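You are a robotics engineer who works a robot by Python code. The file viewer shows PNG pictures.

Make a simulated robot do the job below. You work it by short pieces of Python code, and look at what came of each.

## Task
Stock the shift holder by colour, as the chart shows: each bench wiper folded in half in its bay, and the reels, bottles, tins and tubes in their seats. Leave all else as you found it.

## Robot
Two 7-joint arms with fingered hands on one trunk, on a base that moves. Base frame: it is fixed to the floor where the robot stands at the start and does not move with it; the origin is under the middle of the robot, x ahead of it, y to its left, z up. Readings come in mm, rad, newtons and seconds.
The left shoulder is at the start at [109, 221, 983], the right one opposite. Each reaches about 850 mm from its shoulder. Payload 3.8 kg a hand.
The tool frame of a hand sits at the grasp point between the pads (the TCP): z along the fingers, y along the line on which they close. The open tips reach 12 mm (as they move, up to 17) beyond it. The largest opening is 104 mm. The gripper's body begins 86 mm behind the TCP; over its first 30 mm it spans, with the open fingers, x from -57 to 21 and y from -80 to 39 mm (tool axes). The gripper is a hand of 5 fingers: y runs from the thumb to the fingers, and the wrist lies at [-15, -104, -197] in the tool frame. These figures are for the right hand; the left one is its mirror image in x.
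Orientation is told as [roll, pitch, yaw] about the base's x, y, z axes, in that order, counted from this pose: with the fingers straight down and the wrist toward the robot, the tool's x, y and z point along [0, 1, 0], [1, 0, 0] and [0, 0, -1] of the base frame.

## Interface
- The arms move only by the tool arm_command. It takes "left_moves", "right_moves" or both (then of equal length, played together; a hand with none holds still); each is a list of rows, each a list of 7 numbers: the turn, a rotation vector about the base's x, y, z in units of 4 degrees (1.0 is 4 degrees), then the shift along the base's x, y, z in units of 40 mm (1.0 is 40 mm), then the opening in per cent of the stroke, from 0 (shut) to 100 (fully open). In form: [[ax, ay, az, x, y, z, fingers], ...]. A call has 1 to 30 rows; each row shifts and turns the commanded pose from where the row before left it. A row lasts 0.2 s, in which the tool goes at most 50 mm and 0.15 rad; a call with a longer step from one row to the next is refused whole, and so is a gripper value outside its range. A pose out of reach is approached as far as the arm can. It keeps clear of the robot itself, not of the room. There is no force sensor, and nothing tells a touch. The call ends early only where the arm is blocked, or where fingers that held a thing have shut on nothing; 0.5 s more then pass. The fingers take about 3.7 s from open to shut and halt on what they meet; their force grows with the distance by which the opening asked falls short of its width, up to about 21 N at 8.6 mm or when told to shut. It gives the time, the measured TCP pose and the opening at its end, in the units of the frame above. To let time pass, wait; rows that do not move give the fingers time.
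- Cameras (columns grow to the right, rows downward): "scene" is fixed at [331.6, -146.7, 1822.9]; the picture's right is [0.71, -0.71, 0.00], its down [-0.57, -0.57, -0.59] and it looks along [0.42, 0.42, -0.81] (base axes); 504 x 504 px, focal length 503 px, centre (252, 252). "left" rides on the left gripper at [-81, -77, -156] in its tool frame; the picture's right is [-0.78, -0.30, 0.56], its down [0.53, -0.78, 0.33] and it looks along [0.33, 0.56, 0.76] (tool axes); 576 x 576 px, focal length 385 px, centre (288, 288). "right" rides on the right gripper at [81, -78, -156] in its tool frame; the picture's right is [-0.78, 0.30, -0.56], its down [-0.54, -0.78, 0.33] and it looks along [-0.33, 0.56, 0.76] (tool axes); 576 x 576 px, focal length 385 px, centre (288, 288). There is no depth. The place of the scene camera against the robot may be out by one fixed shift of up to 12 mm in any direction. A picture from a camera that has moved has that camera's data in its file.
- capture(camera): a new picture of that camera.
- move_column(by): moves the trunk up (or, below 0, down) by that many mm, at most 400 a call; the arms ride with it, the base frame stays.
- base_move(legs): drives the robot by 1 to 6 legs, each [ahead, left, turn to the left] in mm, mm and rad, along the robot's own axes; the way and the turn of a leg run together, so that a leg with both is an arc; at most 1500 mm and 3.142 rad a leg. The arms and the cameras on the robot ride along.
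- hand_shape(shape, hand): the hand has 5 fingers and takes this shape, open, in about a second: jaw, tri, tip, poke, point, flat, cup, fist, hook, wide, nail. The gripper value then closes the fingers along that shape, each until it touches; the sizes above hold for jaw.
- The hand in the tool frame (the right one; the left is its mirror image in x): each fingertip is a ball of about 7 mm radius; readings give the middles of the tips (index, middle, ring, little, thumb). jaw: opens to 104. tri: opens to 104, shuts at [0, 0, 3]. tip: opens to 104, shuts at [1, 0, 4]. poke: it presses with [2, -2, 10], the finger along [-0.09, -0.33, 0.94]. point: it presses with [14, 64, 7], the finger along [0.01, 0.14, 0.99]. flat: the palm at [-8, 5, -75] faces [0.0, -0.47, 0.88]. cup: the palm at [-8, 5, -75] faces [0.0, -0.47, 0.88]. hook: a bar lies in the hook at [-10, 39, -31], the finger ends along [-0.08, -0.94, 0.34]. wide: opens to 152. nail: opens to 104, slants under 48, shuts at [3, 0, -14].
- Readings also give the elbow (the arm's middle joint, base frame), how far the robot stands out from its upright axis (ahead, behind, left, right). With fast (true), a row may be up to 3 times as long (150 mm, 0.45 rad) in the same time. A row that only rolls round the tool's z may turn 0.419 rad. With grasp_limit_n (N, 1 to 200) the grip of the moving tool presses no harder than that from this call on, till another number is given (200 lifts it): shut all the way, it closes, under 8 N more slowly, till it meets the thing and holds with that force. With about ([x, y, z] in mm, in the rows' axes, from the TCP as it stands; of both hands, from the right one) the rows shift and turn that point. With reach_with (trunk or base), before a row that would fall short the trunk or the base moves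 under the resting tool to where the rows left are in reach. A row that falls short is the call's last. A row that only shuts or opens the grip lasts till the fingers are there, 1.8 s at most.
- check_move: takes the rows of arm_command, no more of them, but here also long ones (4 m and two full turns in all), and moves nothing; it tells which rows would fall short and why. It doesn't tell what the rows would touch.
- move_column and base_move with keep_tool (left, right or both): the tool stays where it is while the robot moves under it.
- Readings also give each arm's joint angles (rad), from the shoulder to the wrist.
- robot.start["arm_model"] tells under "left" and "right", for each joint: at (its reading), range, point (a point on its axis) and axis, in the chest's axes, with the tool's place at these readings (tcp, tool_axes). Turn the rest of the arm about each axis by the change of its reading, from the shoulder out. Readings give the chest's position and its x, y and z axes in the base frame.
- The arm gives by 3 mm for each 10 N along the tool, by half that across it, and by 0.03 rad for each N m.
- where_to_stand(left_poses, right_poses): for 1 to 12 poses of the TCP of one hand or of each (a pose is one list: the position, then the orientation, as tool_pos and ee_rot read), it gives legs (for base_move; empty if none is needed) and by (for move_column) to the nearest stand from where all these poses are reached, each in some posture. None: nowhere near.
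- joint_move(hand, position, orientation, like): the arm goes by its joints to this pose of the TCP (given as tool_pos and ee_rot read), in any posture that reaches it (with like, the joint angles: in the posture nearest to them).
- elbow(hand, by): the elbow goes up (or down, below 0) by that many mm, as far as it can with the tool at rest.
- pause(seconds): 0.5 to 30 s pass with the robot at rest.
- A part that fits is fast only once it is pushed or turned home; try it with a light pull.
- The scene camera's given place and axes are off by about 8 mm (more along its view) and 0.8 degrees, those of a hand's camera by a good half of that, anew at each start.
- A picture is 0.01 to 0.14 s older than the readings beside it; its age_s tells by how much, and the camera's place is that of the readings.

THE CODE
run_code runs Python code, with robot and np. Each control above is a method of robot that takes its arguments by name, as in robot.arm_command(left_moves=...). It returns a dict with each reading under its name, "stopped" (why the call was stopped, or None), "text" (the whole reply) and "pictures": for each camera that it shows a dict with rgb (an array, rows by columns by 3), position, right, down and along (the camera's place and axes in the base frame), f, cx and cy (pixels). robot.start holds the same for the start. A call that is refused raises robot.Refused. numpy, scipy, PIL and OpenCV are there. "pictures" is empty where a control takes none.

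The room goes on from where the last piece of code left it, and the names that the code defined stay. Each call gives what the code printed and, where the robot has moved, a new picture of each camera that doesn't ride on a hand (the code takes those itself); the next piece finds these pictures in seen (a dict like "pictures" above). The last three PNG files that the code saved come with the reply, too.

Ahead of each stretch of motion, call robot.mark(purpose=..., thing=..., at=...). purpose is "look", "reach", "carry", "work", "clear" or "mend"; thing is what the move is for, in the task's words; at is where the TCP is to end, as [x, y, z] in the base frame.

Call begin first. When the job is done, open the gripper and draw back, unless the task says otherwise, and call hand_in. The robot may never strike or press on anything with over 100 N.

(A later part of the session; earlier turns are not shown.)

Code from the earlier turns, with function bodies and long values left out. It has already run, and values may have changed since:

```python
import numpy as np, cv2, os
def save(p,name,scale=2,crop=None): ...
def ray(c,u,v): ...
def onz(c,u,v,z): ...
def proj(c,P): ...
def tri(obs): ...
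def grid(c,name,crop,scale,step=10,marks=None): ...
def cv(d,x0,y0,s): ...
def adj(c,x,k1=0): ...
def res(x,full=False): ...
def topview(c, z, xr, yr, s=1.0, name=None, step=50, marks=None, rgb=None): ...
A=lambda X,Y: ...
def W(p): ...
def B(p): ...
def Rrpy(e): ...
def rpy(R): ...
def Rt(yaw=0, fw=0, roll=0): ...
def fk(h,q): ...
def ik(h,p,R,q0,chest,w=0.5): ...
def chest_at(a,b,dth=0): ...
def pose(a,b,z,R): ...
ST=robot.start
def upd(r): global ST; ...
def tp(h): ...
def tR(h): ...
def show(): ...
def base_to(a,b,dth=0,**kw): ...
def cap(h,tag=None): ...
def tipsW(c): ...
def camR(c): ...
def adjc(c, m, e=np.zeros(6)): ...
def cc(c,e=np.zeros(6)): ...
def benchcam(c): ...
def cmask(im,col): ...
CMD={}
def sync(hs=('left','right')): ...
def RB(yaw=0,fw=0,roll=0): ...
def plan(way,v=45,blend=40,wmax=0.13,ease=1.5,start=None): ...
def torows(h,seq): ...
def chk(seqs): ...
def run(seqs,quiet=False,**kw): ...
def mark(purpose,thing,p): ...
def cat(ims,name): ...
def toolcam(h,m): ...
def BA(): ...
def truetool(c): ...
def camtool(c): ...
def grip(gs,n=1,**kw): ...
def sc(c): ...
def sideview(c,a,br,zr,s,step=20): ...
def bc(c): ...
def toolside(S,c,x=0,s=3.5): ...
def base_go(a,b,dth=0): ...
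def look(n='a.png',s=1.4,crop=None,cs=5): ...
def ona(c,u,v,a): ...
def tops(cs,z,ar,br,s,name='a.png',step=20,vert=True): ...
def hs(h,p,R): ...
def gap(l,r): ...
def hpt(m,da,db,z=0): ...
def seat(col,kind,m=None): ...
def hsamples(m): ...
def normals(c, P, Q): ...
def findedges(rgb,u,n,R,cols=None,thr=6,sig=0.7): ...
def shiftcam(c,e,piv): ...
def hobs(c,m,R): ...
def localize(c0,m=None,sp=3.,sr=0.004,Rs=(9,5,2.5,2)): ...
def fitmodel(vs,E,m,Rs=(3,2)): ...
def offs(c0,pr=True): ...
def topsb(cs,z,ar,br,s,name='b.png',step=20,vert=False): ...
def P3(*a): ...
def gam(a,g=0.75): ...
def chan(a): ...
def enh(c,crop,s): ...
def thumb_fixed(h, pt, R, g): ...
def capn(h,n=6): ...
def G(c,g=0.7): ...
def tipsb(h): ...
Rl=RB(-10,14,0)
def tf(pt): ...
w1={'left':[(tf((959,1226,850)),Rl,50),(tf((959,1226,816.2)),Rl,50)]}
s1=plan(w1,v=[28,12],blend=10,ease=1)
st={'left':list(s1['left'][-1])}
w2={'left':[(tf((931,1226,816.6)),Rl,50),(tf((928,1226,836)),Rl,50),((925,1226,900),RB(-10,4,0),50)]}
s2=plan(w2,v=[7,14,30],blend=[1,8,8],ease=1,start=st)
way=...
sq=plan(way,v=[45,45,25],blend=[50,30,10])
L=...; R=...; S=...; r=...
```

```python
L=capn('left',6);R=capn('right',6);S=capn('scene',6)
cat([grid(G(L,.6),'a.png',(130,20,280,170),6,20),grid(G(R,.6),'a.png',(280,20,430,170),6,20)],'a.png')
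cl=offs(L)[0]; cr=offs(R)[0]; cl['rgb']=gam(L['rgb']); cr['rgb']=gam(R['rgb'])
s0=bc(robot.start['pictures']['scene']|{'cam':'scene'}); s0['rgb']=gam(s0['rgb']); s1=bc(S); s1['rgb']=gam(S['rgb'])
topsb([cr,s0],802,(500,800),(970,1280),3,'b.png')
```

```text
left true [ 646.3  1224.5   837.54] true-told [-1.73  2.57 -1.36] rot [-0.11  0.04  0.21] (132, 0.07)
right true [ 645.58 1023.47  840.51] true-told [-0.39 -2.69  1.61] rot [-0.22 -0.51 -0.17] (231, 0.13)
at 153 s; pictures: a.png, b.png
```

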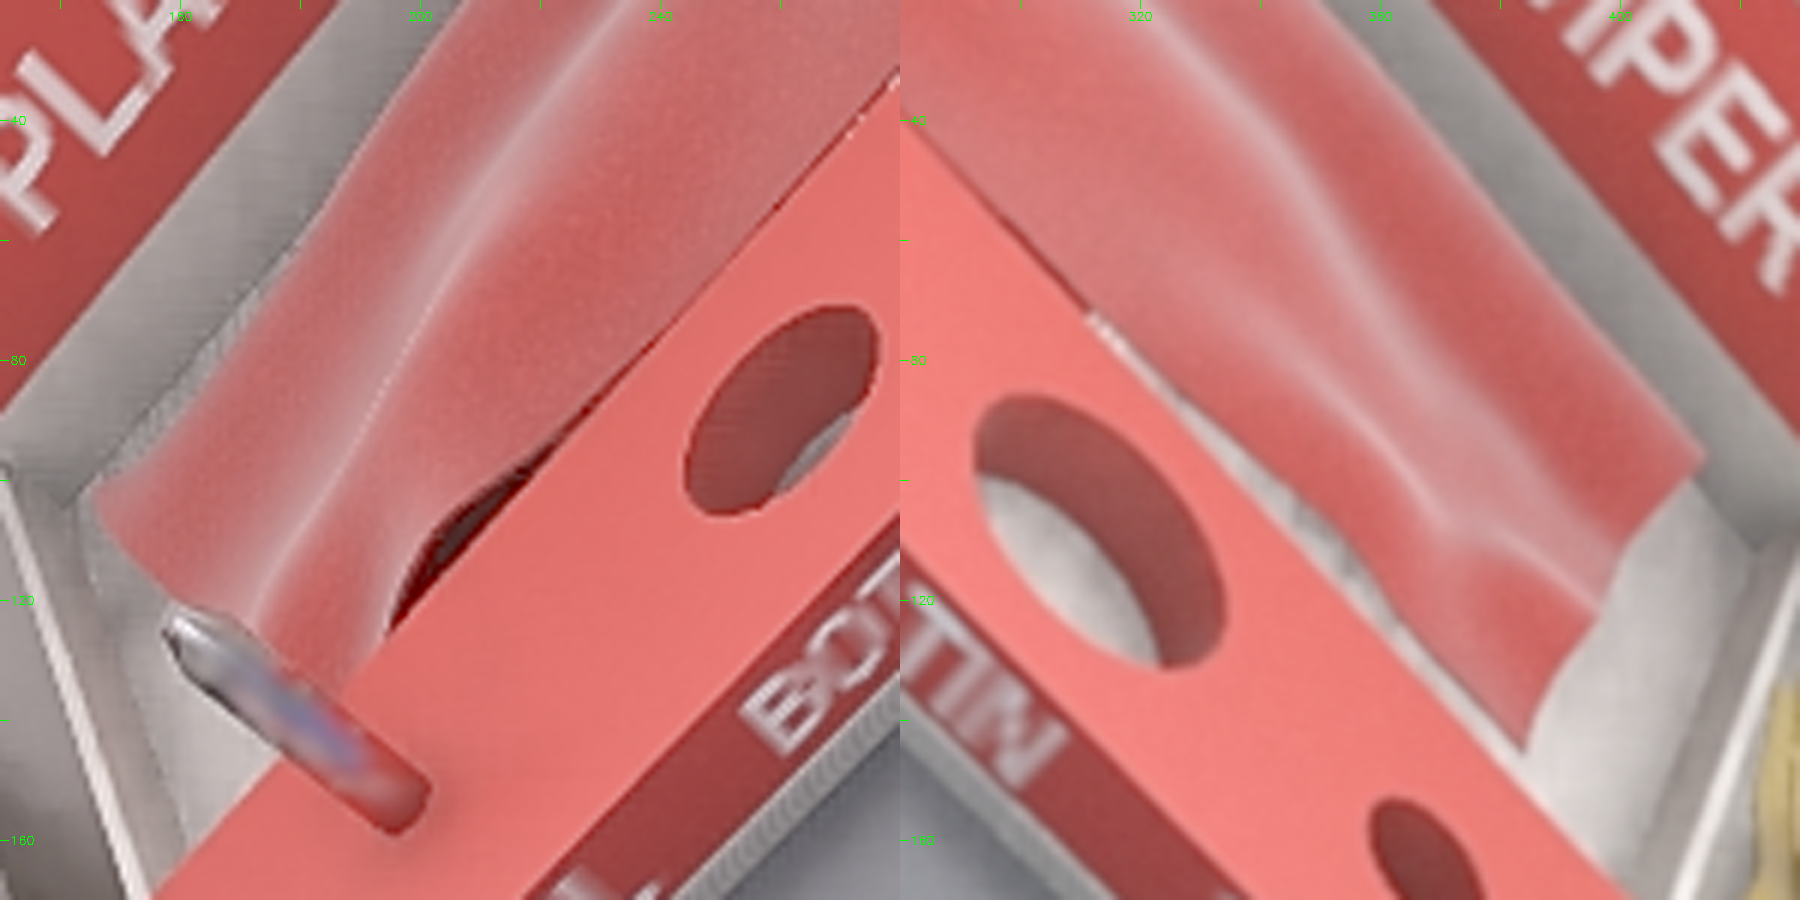

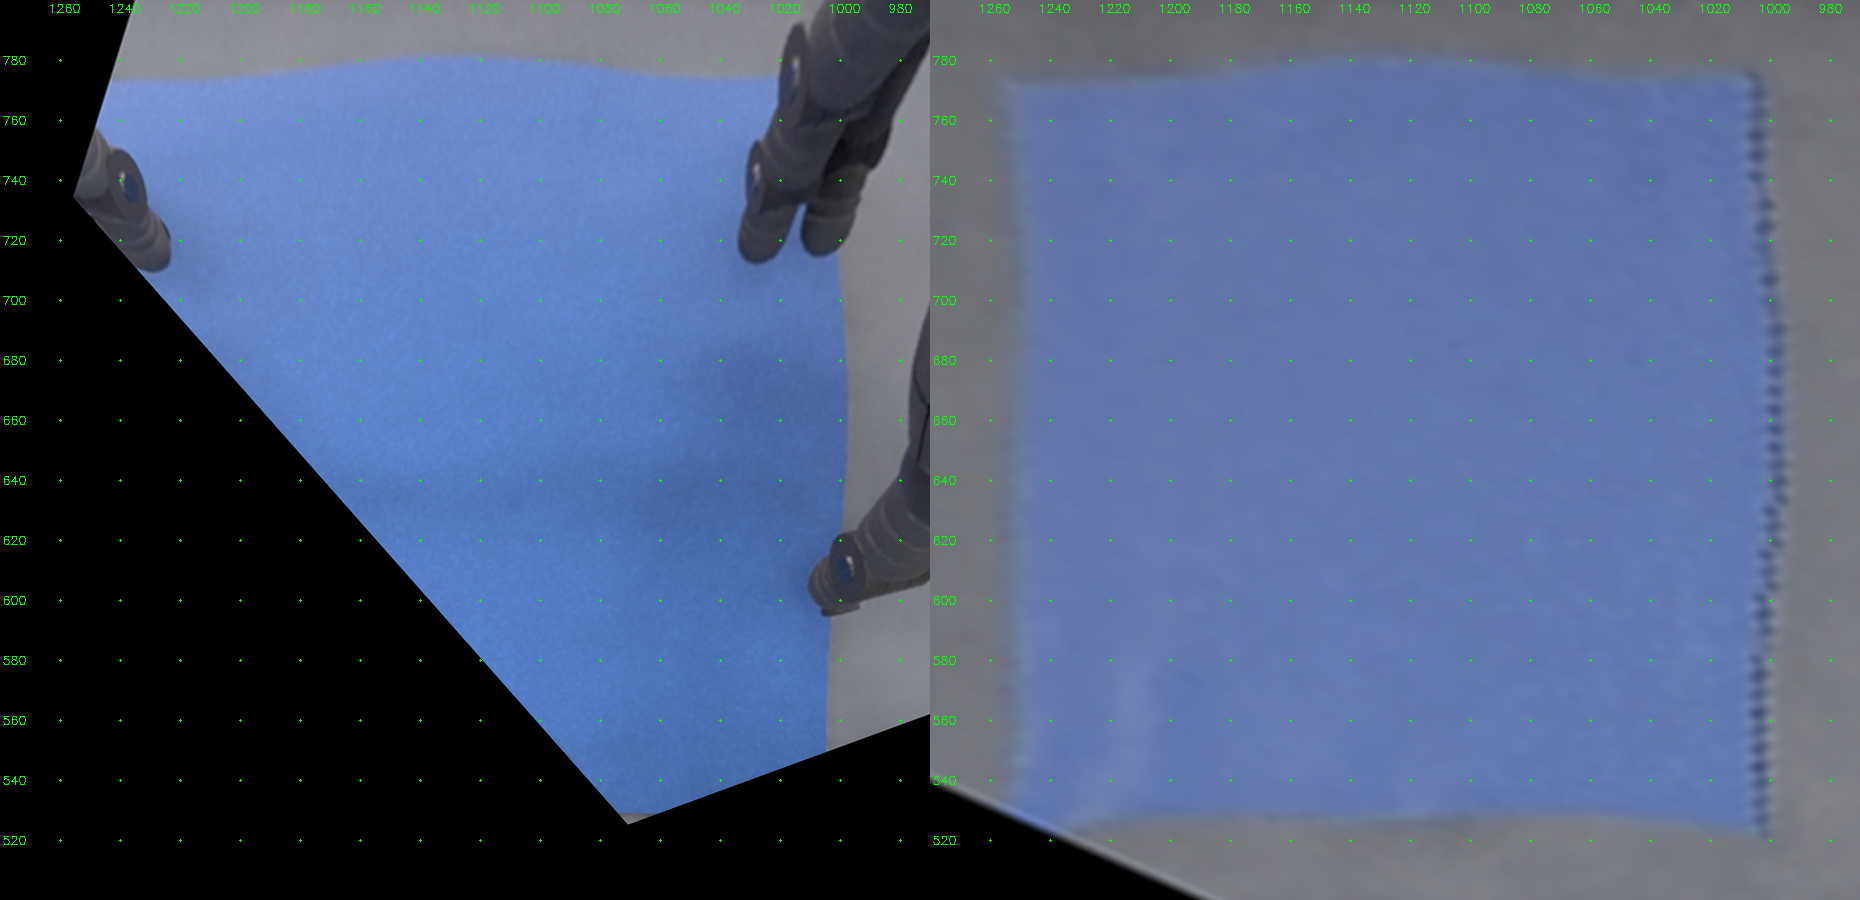

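```python
way={'left':[((650.3,1221,811.6),None,80)],'right':[((650.5,1027.5,811.0),None,80)]}
sq=plan(way,v=10,ease=1.5)
mark('reach','blue bench wiper',(650.5,1027.5,811))
r=run(sq)
for h in('left','right'): print(ST[h+'_fingertips']); print(tipsb(h))
L=cap('left');R=cap('right')
for c in(L,R): offs(c)
```

```text
NOTE ["left joints allow a turn about the tool's z of: [3.84, -1.92]", "right joints allow a turn about the tool's z of: [5.236, -0.873]"]
left at [ 650.32 1221.06  812.7 ] err [0.02 0.06 1.1 ] rot [-0.04 -0.28 -0.24] w 83.0 t 153.9
right at [ 647.76 1026.35  812.  ] err [-2.74 -1.15  1.  ] rot [0.11 0.01 0.14] w 85.9 t 153.9
[[-8.8, 48.5, 4.2], [8.6, 47.5, 4.4], [25.8, -7.0, -54.8], [36.7, -8.7, -62.2], [-0.4, -49.8, 2.6]]
[[ 697.3 1206.2  808.7]
 [ 698.6 1223.6  808.5]
 [ 600.9 1226.9  809.9]]
[[8.5, 48.9, 3.9], [-9.2, 48.7, 3.7], [-24.7, -8.0, -55.3], [-35.5, -8.7, -62.8], [-0.6, -50.2, 2.8]]
[[ 695.2 1040.9  808.1]
 [ 697.2 1023.3  808.3]
 [ 598.  1019.5  809.2]]
left true [ 648.94 1224.    811.29] true-told [-1.38  2.94 -1.41] rot [-0.01  0.11  0.27] (106, 0.06)
right true [ 647.47 1023.64  813.88] true-told [-0.29 -2.71  1.88] rot [-0.26 -0.33 -0.13] (233, 0.15)
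at 154 s; pictures: scene
```

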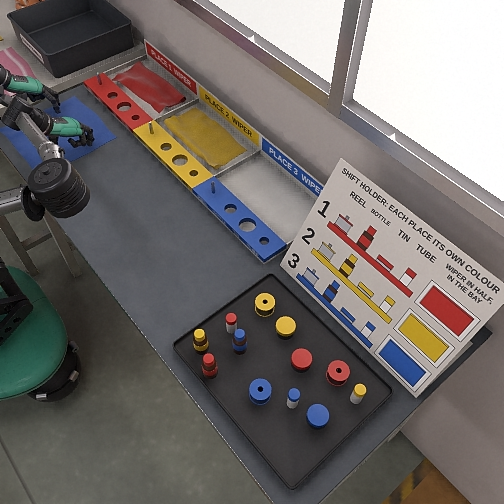

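```python
pl=np.array([650.3,1221,810.8]);pr=np.array([651.8,1027.5,810.2]);Rl=RB(-7,0.5,0);Rr=RB(7,0.6,0)
sq={'left':[(pl,Rl,80)]+[(pl,Rl,0)]*2,'right':[(pr,Rr,80)]+[(pr,Rr,0)]*2}
mark('reach','blue bench wiper',pr)
r=run(sq)
for h in('left','right'): print(ST[h+'_fingertips']); print(tipsb(h))
L,R,S=look('a.png',1.4,(0,80,140,190),8)
```

```text
NOTE ["left joints allow a turn about the tool's z of: [3.84, -1.92]", "right joints allow a turn about the tool's z of: [5.236, -0.873]"]
left at [ 650.31 1221.16  813.  ] err [0.01 0.16 2.2 ] rot [-0.02 -0.13 -0.18] w 3.2 t 159.1
right at [ 648.35 1026.51  811.3 ] err [-3.45 -0.99  1.1 ] rot [ 0.12 -0.07  0.14] w 0.0 t 159.1
[[-9.5, 11.1, 3.6], [14.6, 4.0, 1.8], [25.0, -6.0, -62.5], [36.5, -7.9, -66.9], [-1.4, -1.7, 2.3]]
[[ 660.2 1210.3  809.5]
 [ 656.1 1235.1  811.2]
 [ 648.5 1220.   810.7]]
[[8.9, -1.9, 2.7], [-8.8, -3.8, 1.2], [-24.6, -4.6, -65.2], [-36.6, -5.6, -70.9], [0.1, -13.8, 1.6]]
[[ 645.4 1035.1  808.6]
 [ 645.7 1017.3  810. ]
 [ 634.7 1024.9  809.5]]
at 159 s; pictures: scene, a.png, c.png
```

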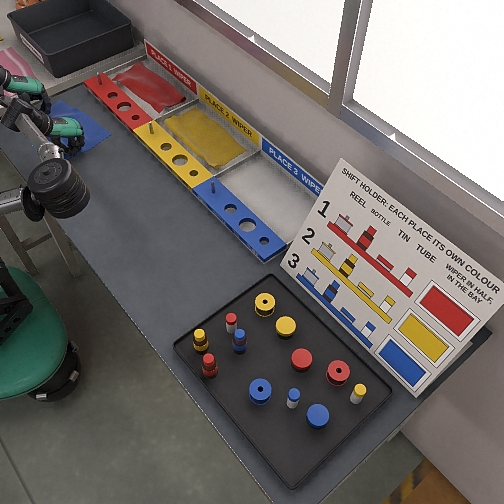

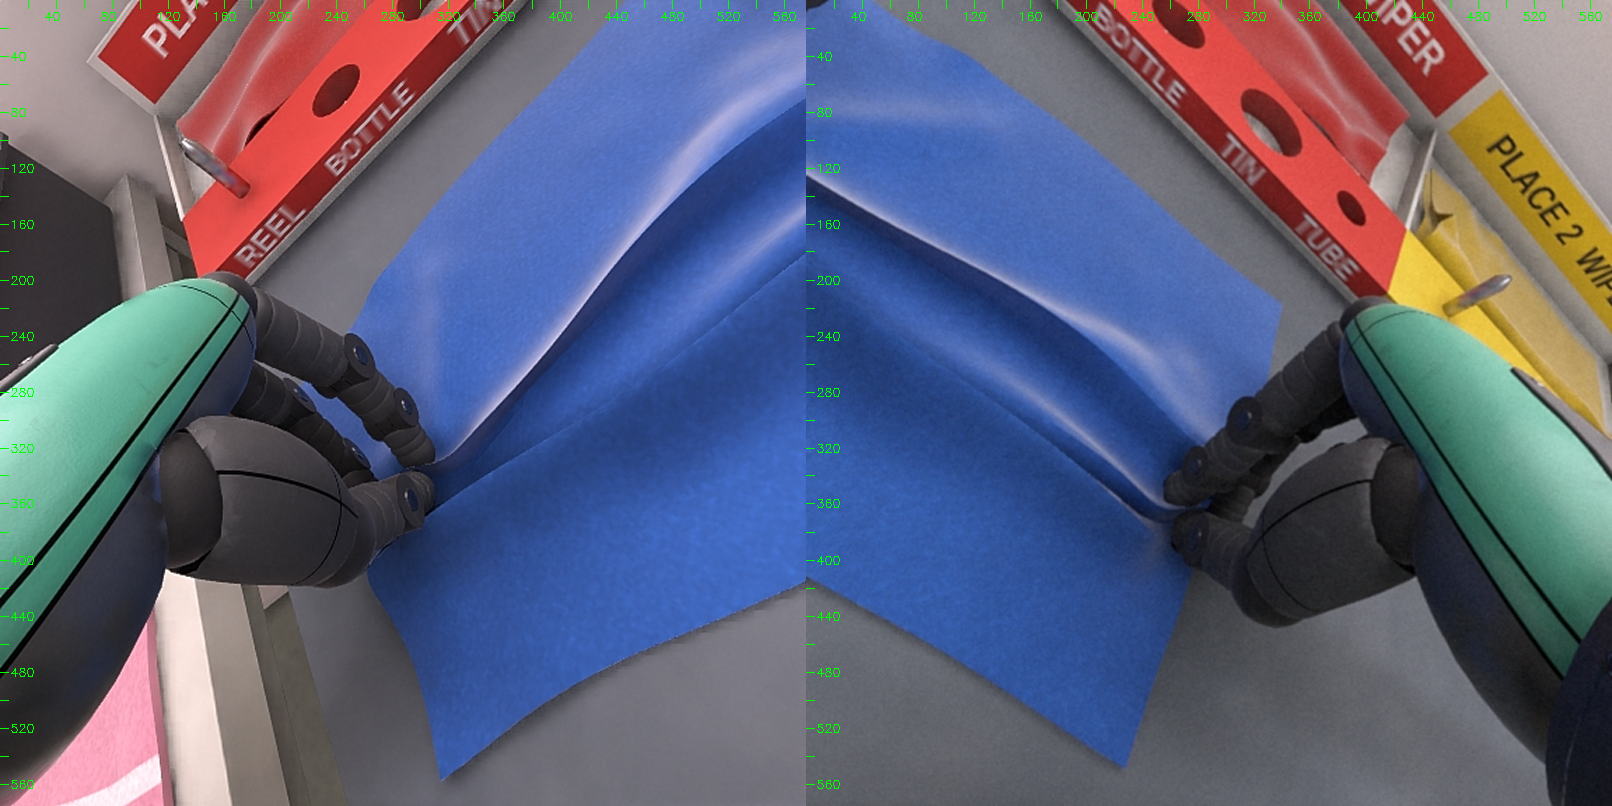

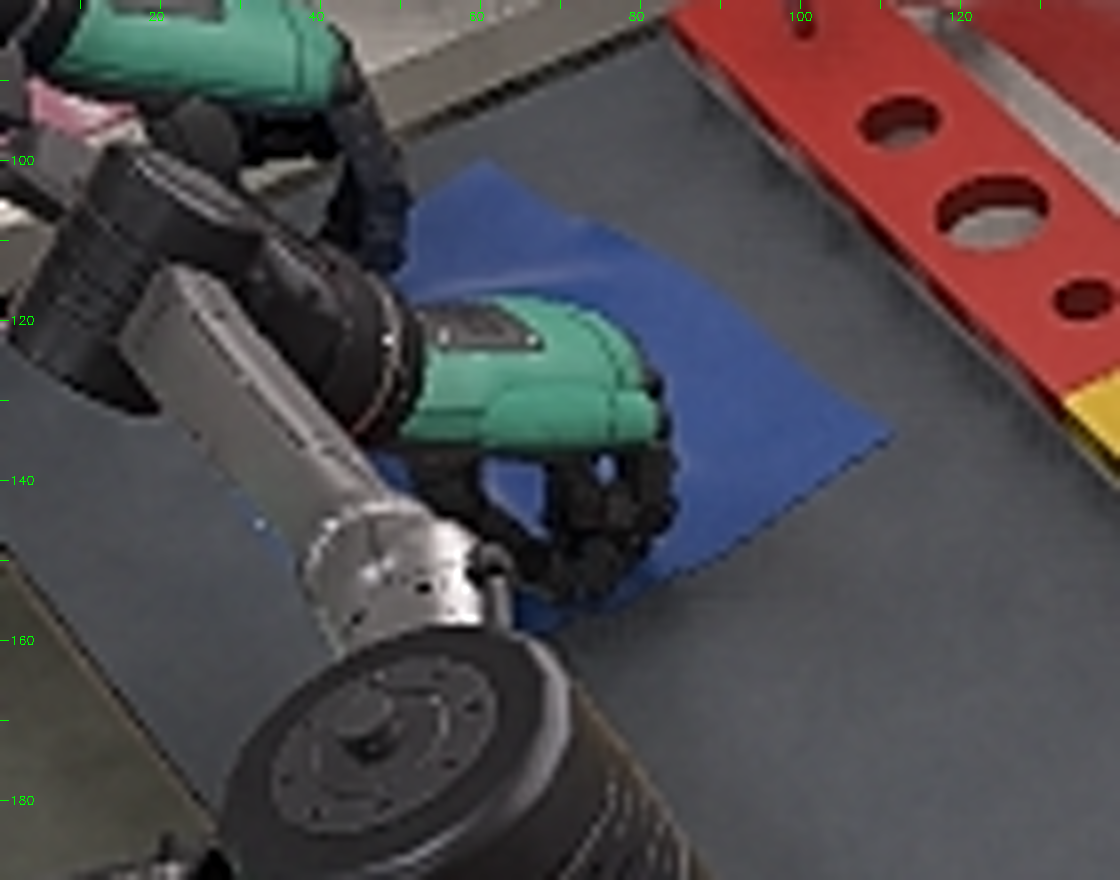

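```python
L=capn('left',4);R=capn('right',4)
cl=offs(L)[0]; cr=offs(R)[0]; cl['rgb']=gam(L['rgb']); cr['rgb']=gam(R['rgb'])
topsb([cl,cr],802,(530,790),(970,1280),3,'b.png')
cat([grid(G(L,.6),'a.png',(220,260,400,440),5,20),grid(G(R,.6),'a.png',(170,260,350,440),5,20)],'a.png')
```

```text
left true [ 648.81 1224.24  811.5 ] true-told [-1.51  3.08 -1.5 ] rot [-0.02  0.14  0.3 ] (107, 0.06)
right true [ 647.85 1024.03  813.3 ] true-told [-0.5  -2.48  2.  ] rot [-0.31 -0.33 -0.21] (231, 0.15)
at 159 s; pictures: b.png, a.png
```

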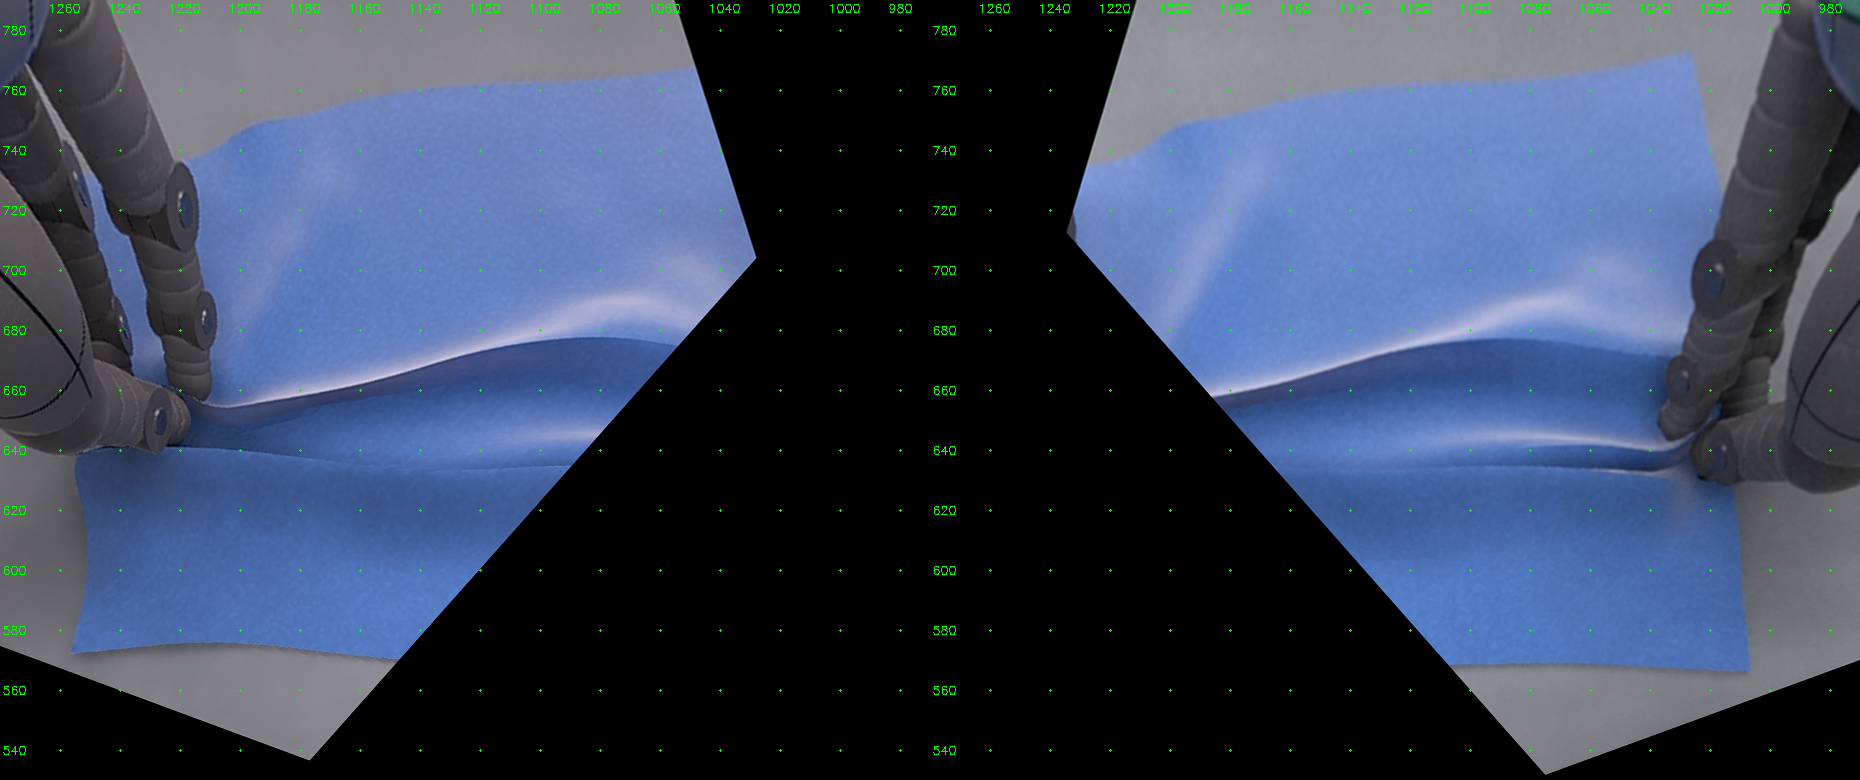

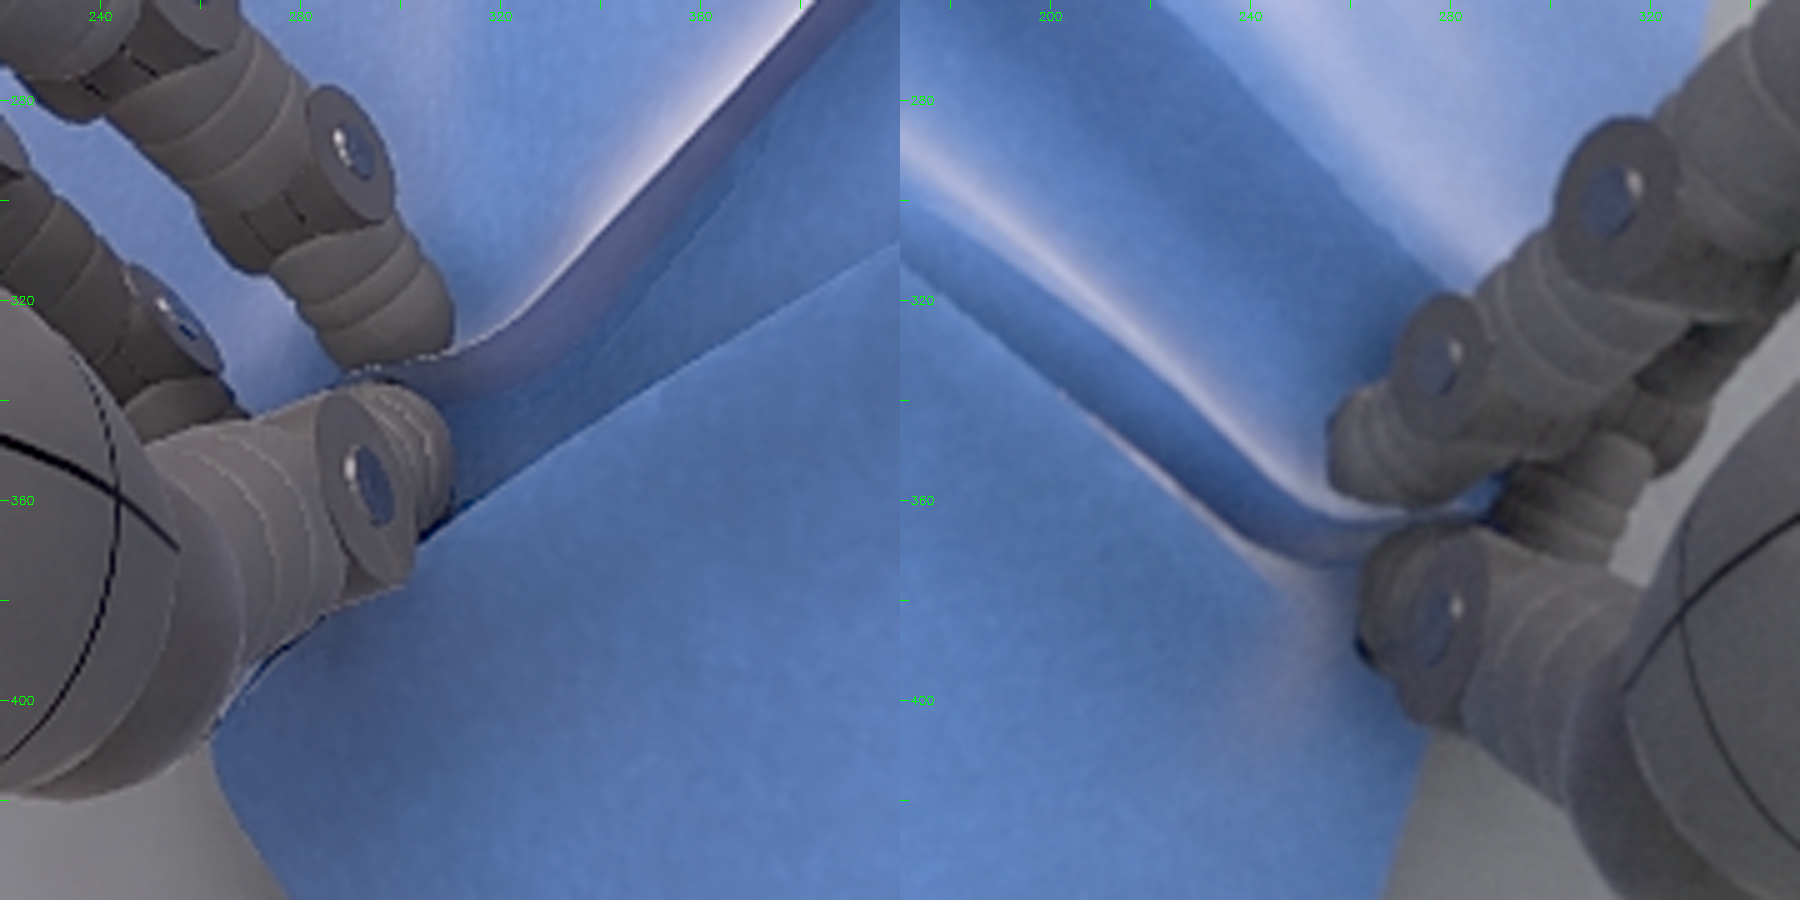

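```python
way={'left':[((651,1221,822),RB(-7,0,0),0),((654,1220,842),RB(-7,0,0),0)],
     'right':[((652,1027.5,818),RB(7,0,0),56),((668,1030,842),RB(7,0,0),56)]}
sq=plan(way,v=[2.5,7],blend=3,ease=1)
sq['right']=[(p,R_,56) for p,R_,g in sq['right']]
print(len(sq['left']),[gap((l[0],l[1]),(r[0],r[1]))[0] for l,r in zip(sq['left'],sq['right'])])
mark('mend','blue bench wiper',(668,1030,842))
r=run(sq)
for h in('left','right'): print(ST[h+'_fingertips'])
L,R,S=look('a.png',1.4,(0,80,140,190),8)
cl=offs(L)[0]; cr=offs(R)[0]; cl['rgb']=gam(L['rgb']); cr['rgb']=gam(R['rgb'])
topsb([cl,cr],802,(530,790),(970,1280),3,'b.png')
```

```text
10 [np.float64(17.6), np.float64(17.5), np.float64(17.4), np.float64(17.4), np.float64(17.2), np.float64(16.6), np.float64(16.1), np.float64(15.7), np.float64(15.4), np.float64(15.4)]
NOTE ["left joints allow a turn about the tool's z of: [3.84, -2.269]", "right joints allow a turn about the tool's z of: [5.236, -0.873]"]
left at [ 653.31 1220.36  842.5 ] err [-0.69  0.36  0.5 ] rot [ 0.06 -0.41 -0.18] w 3.2 t 161.7
right at [ 664.38 1028.98  843.  ] err [-3.62 -1.02  1.  ] rot [0.1  0.13 0.14] w 58.5 t 161.7
[[-9.7, 12.0, 3.2], [12.4, 2.8, 2.5], [24.9, -3.9, -65.6], [36.8, -4.6, -71.4], [-2.2, 0.9, 1.1]]
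[[9.1, 36.2, 3.8], [-7.6, 35.4, 4.4], [-24.3, -6.6, -56.4], [-36.6, -8.2, -62.5], [-0.3, -36.1, 3.3]]
left true [ 651.59 1223.13  841.23] true-told [-1.72  2.77 -1.27] rot [-0.15  0.06  0.29] (140, 0.07)
right true [ 663.93 1026.26  844.97] true-told [-0.45 -2.72  1.97] rot [-0.31 -0.45 -0.21] (220, 0.16)
at 162 s; pictures: scene, a.png, c.png, b.png
```

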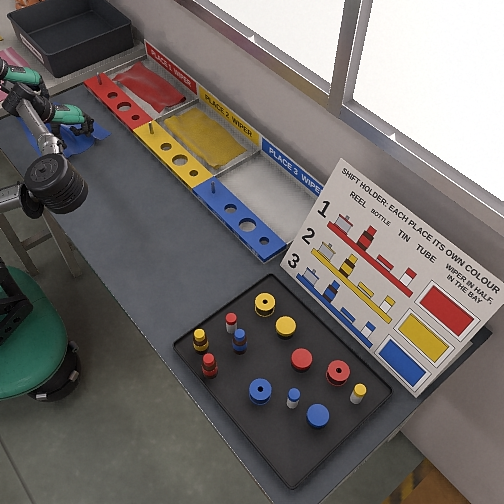

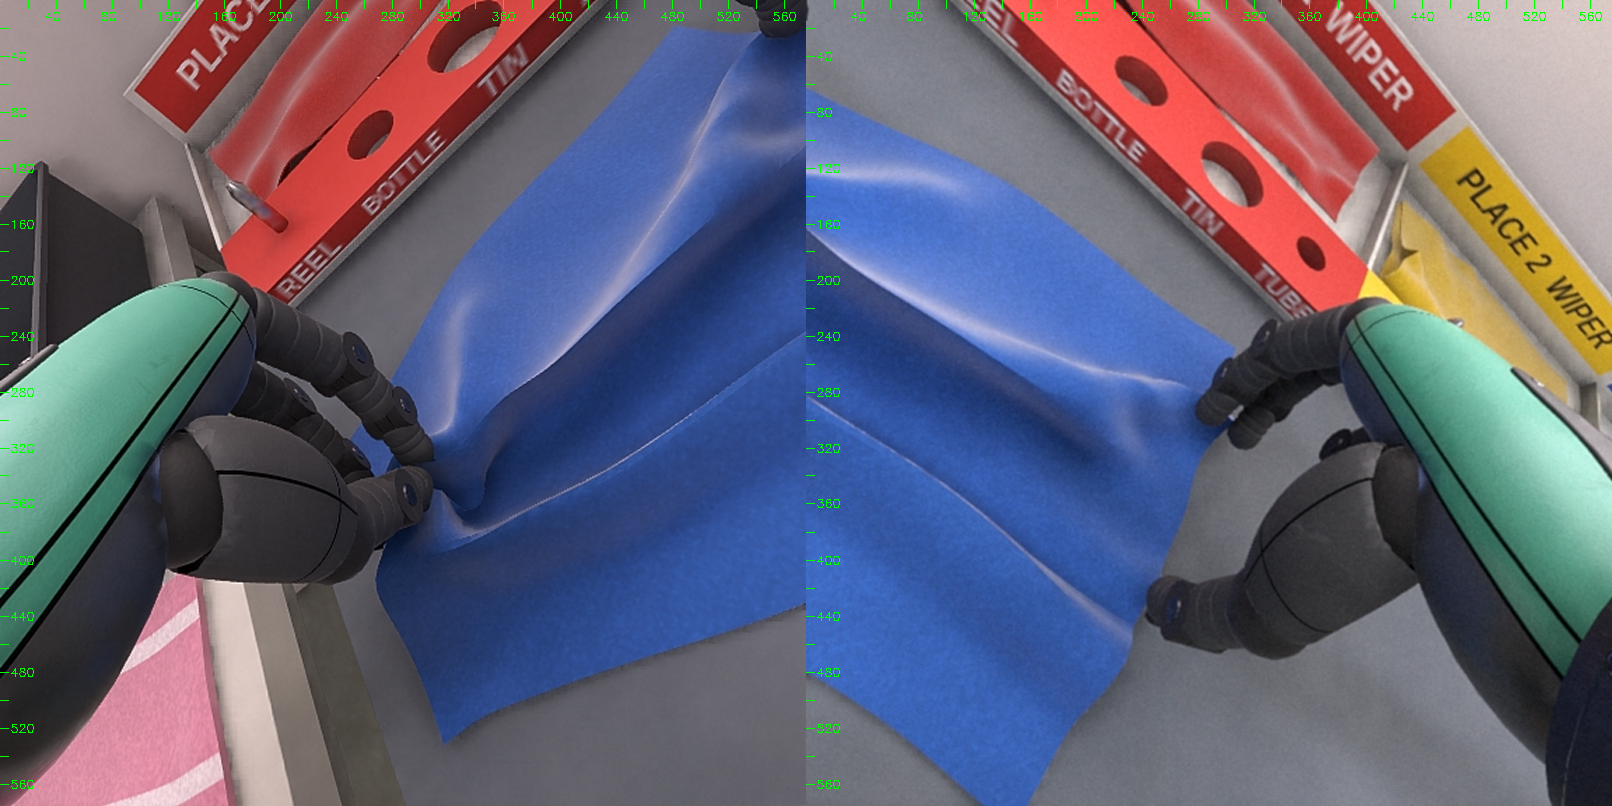

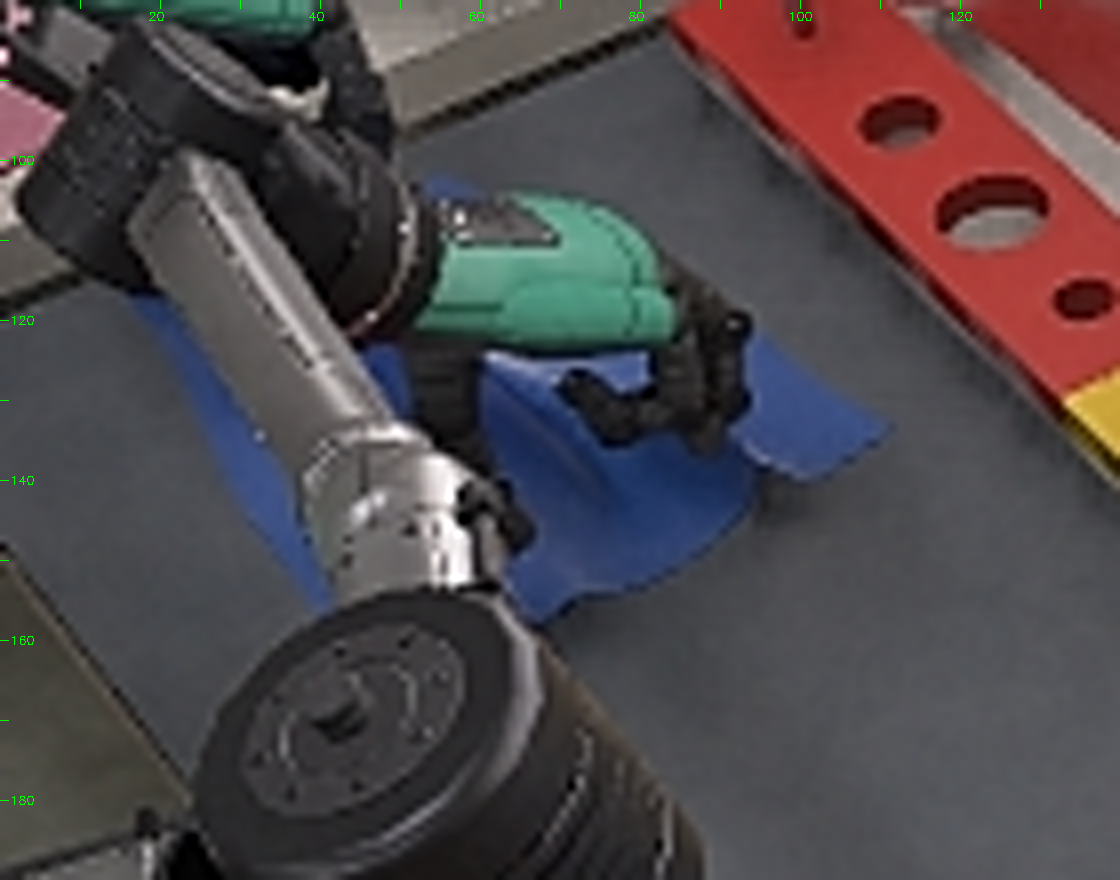

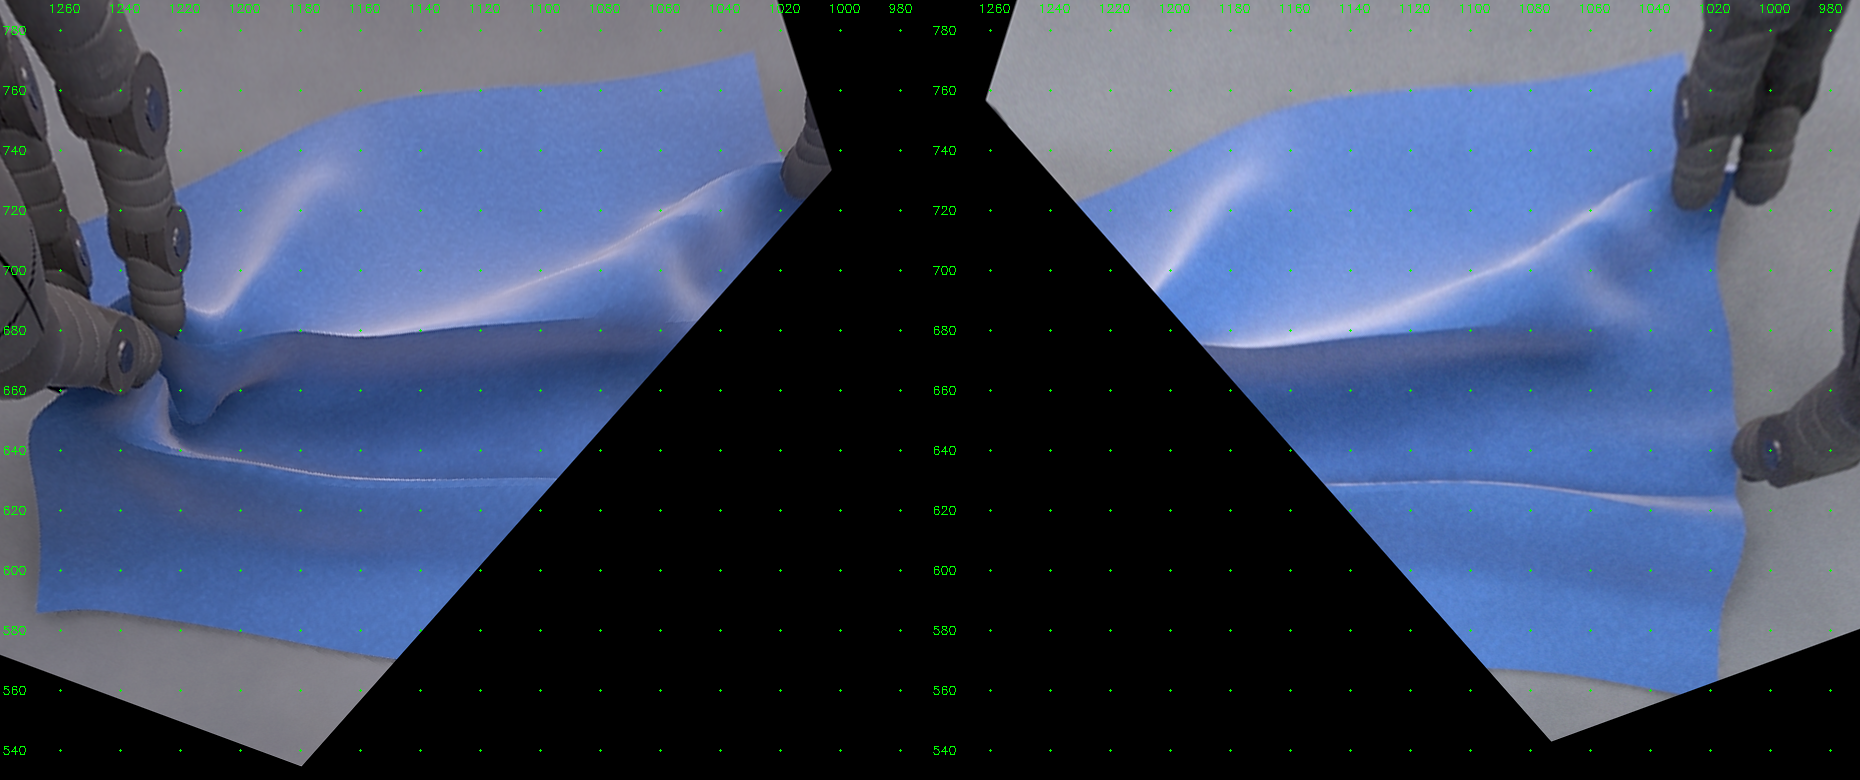

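```python
CMD['right'][0]=CMD['right'][0]+[-3.3,0,0]
way={'left':[((654,1222,845),RB(-12,0,0),0),((654,1222,845),RB(-14,0,0),0)],
     'right':[((666.5,1045,832),RB(7,-0.5,0),58),((666.5,1045,809.3),RB(7,-0.5,0),58)]}
sq=plan(way,v=[12,9],blend=5,ease=1)
print(len(sq['left']),[gap((l[0],l[1]),(r[0],r[1]))[0] for l,r in zip(sq['left'],sq['right'])])
if min(gap((l[0],l[1]),(r[0],r[1]))[0] for l,r in zip(sq['left'],sq['right']))>8:
    mark('mend','blue bench wiper',(666.5,1045,809.3))
    r=run(sq)
    for h in('right',): print(ST[h+'_fingertips']); print(tipsb(h))
    L,R,S=look('a.png',1.4,(0,80,140,190),8)
    cl=offs(L)[0]; cr=offs(R)[0]; cl['rgb']=gam(L['rgb']); cr['rgb']=gam(R['rgb'])
    topsb([cl,cr],802,(530,790),(970,1280),3,'b.png')
```

```text
5 [np.float64(13.8), np.float64(13.8), np.float64(17.7), np.float64(22.7), np.float64(25.5)]
NOTE ["left joints allow a turn about the tool's z of: [3.665, -2.443]", "right joints allow a turn about the tool's z of: [5.411, -0.873]"]
left at [ 653.13 1223.06  845.3 ] err [-0.87  1.06  0.3 ] rot [ 0.18 -0.22  0.12] w 3.2 t 163.2
right at [ 667.23 1044.06  811.8 ] err [ 0.73 -0.94  2.5 ] rot [ 0.42 -0.16  0.14] w 59.5 t 163.2
[[9.0, 36.8, 3.9], [-7.6, 35.4, 4.4], [-24.3, -6.6, -56.4], [-36.6, -8.2, -62.5], [0.0, -37.6, 2.8]]
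[[ 702.6 1057.6  807.8]
 [ 703.3 1040.9  807.2]
 [ 629.9 1039.4  809.2]]
left true [ 651.55 1225.21  844.  ] true-told [-1.58  2.15 -1.3 ] rot [-0.1   0.02  0.38] (149, 0.06)
right true [ 667.15 1041.73  813.34] true-told [-0.09 -2.33  1.54] rot [-0.29 -0.46 -0.18] (226, 0.14)
at 163 s; pictures: scene, a.png, c.png, b.png
```

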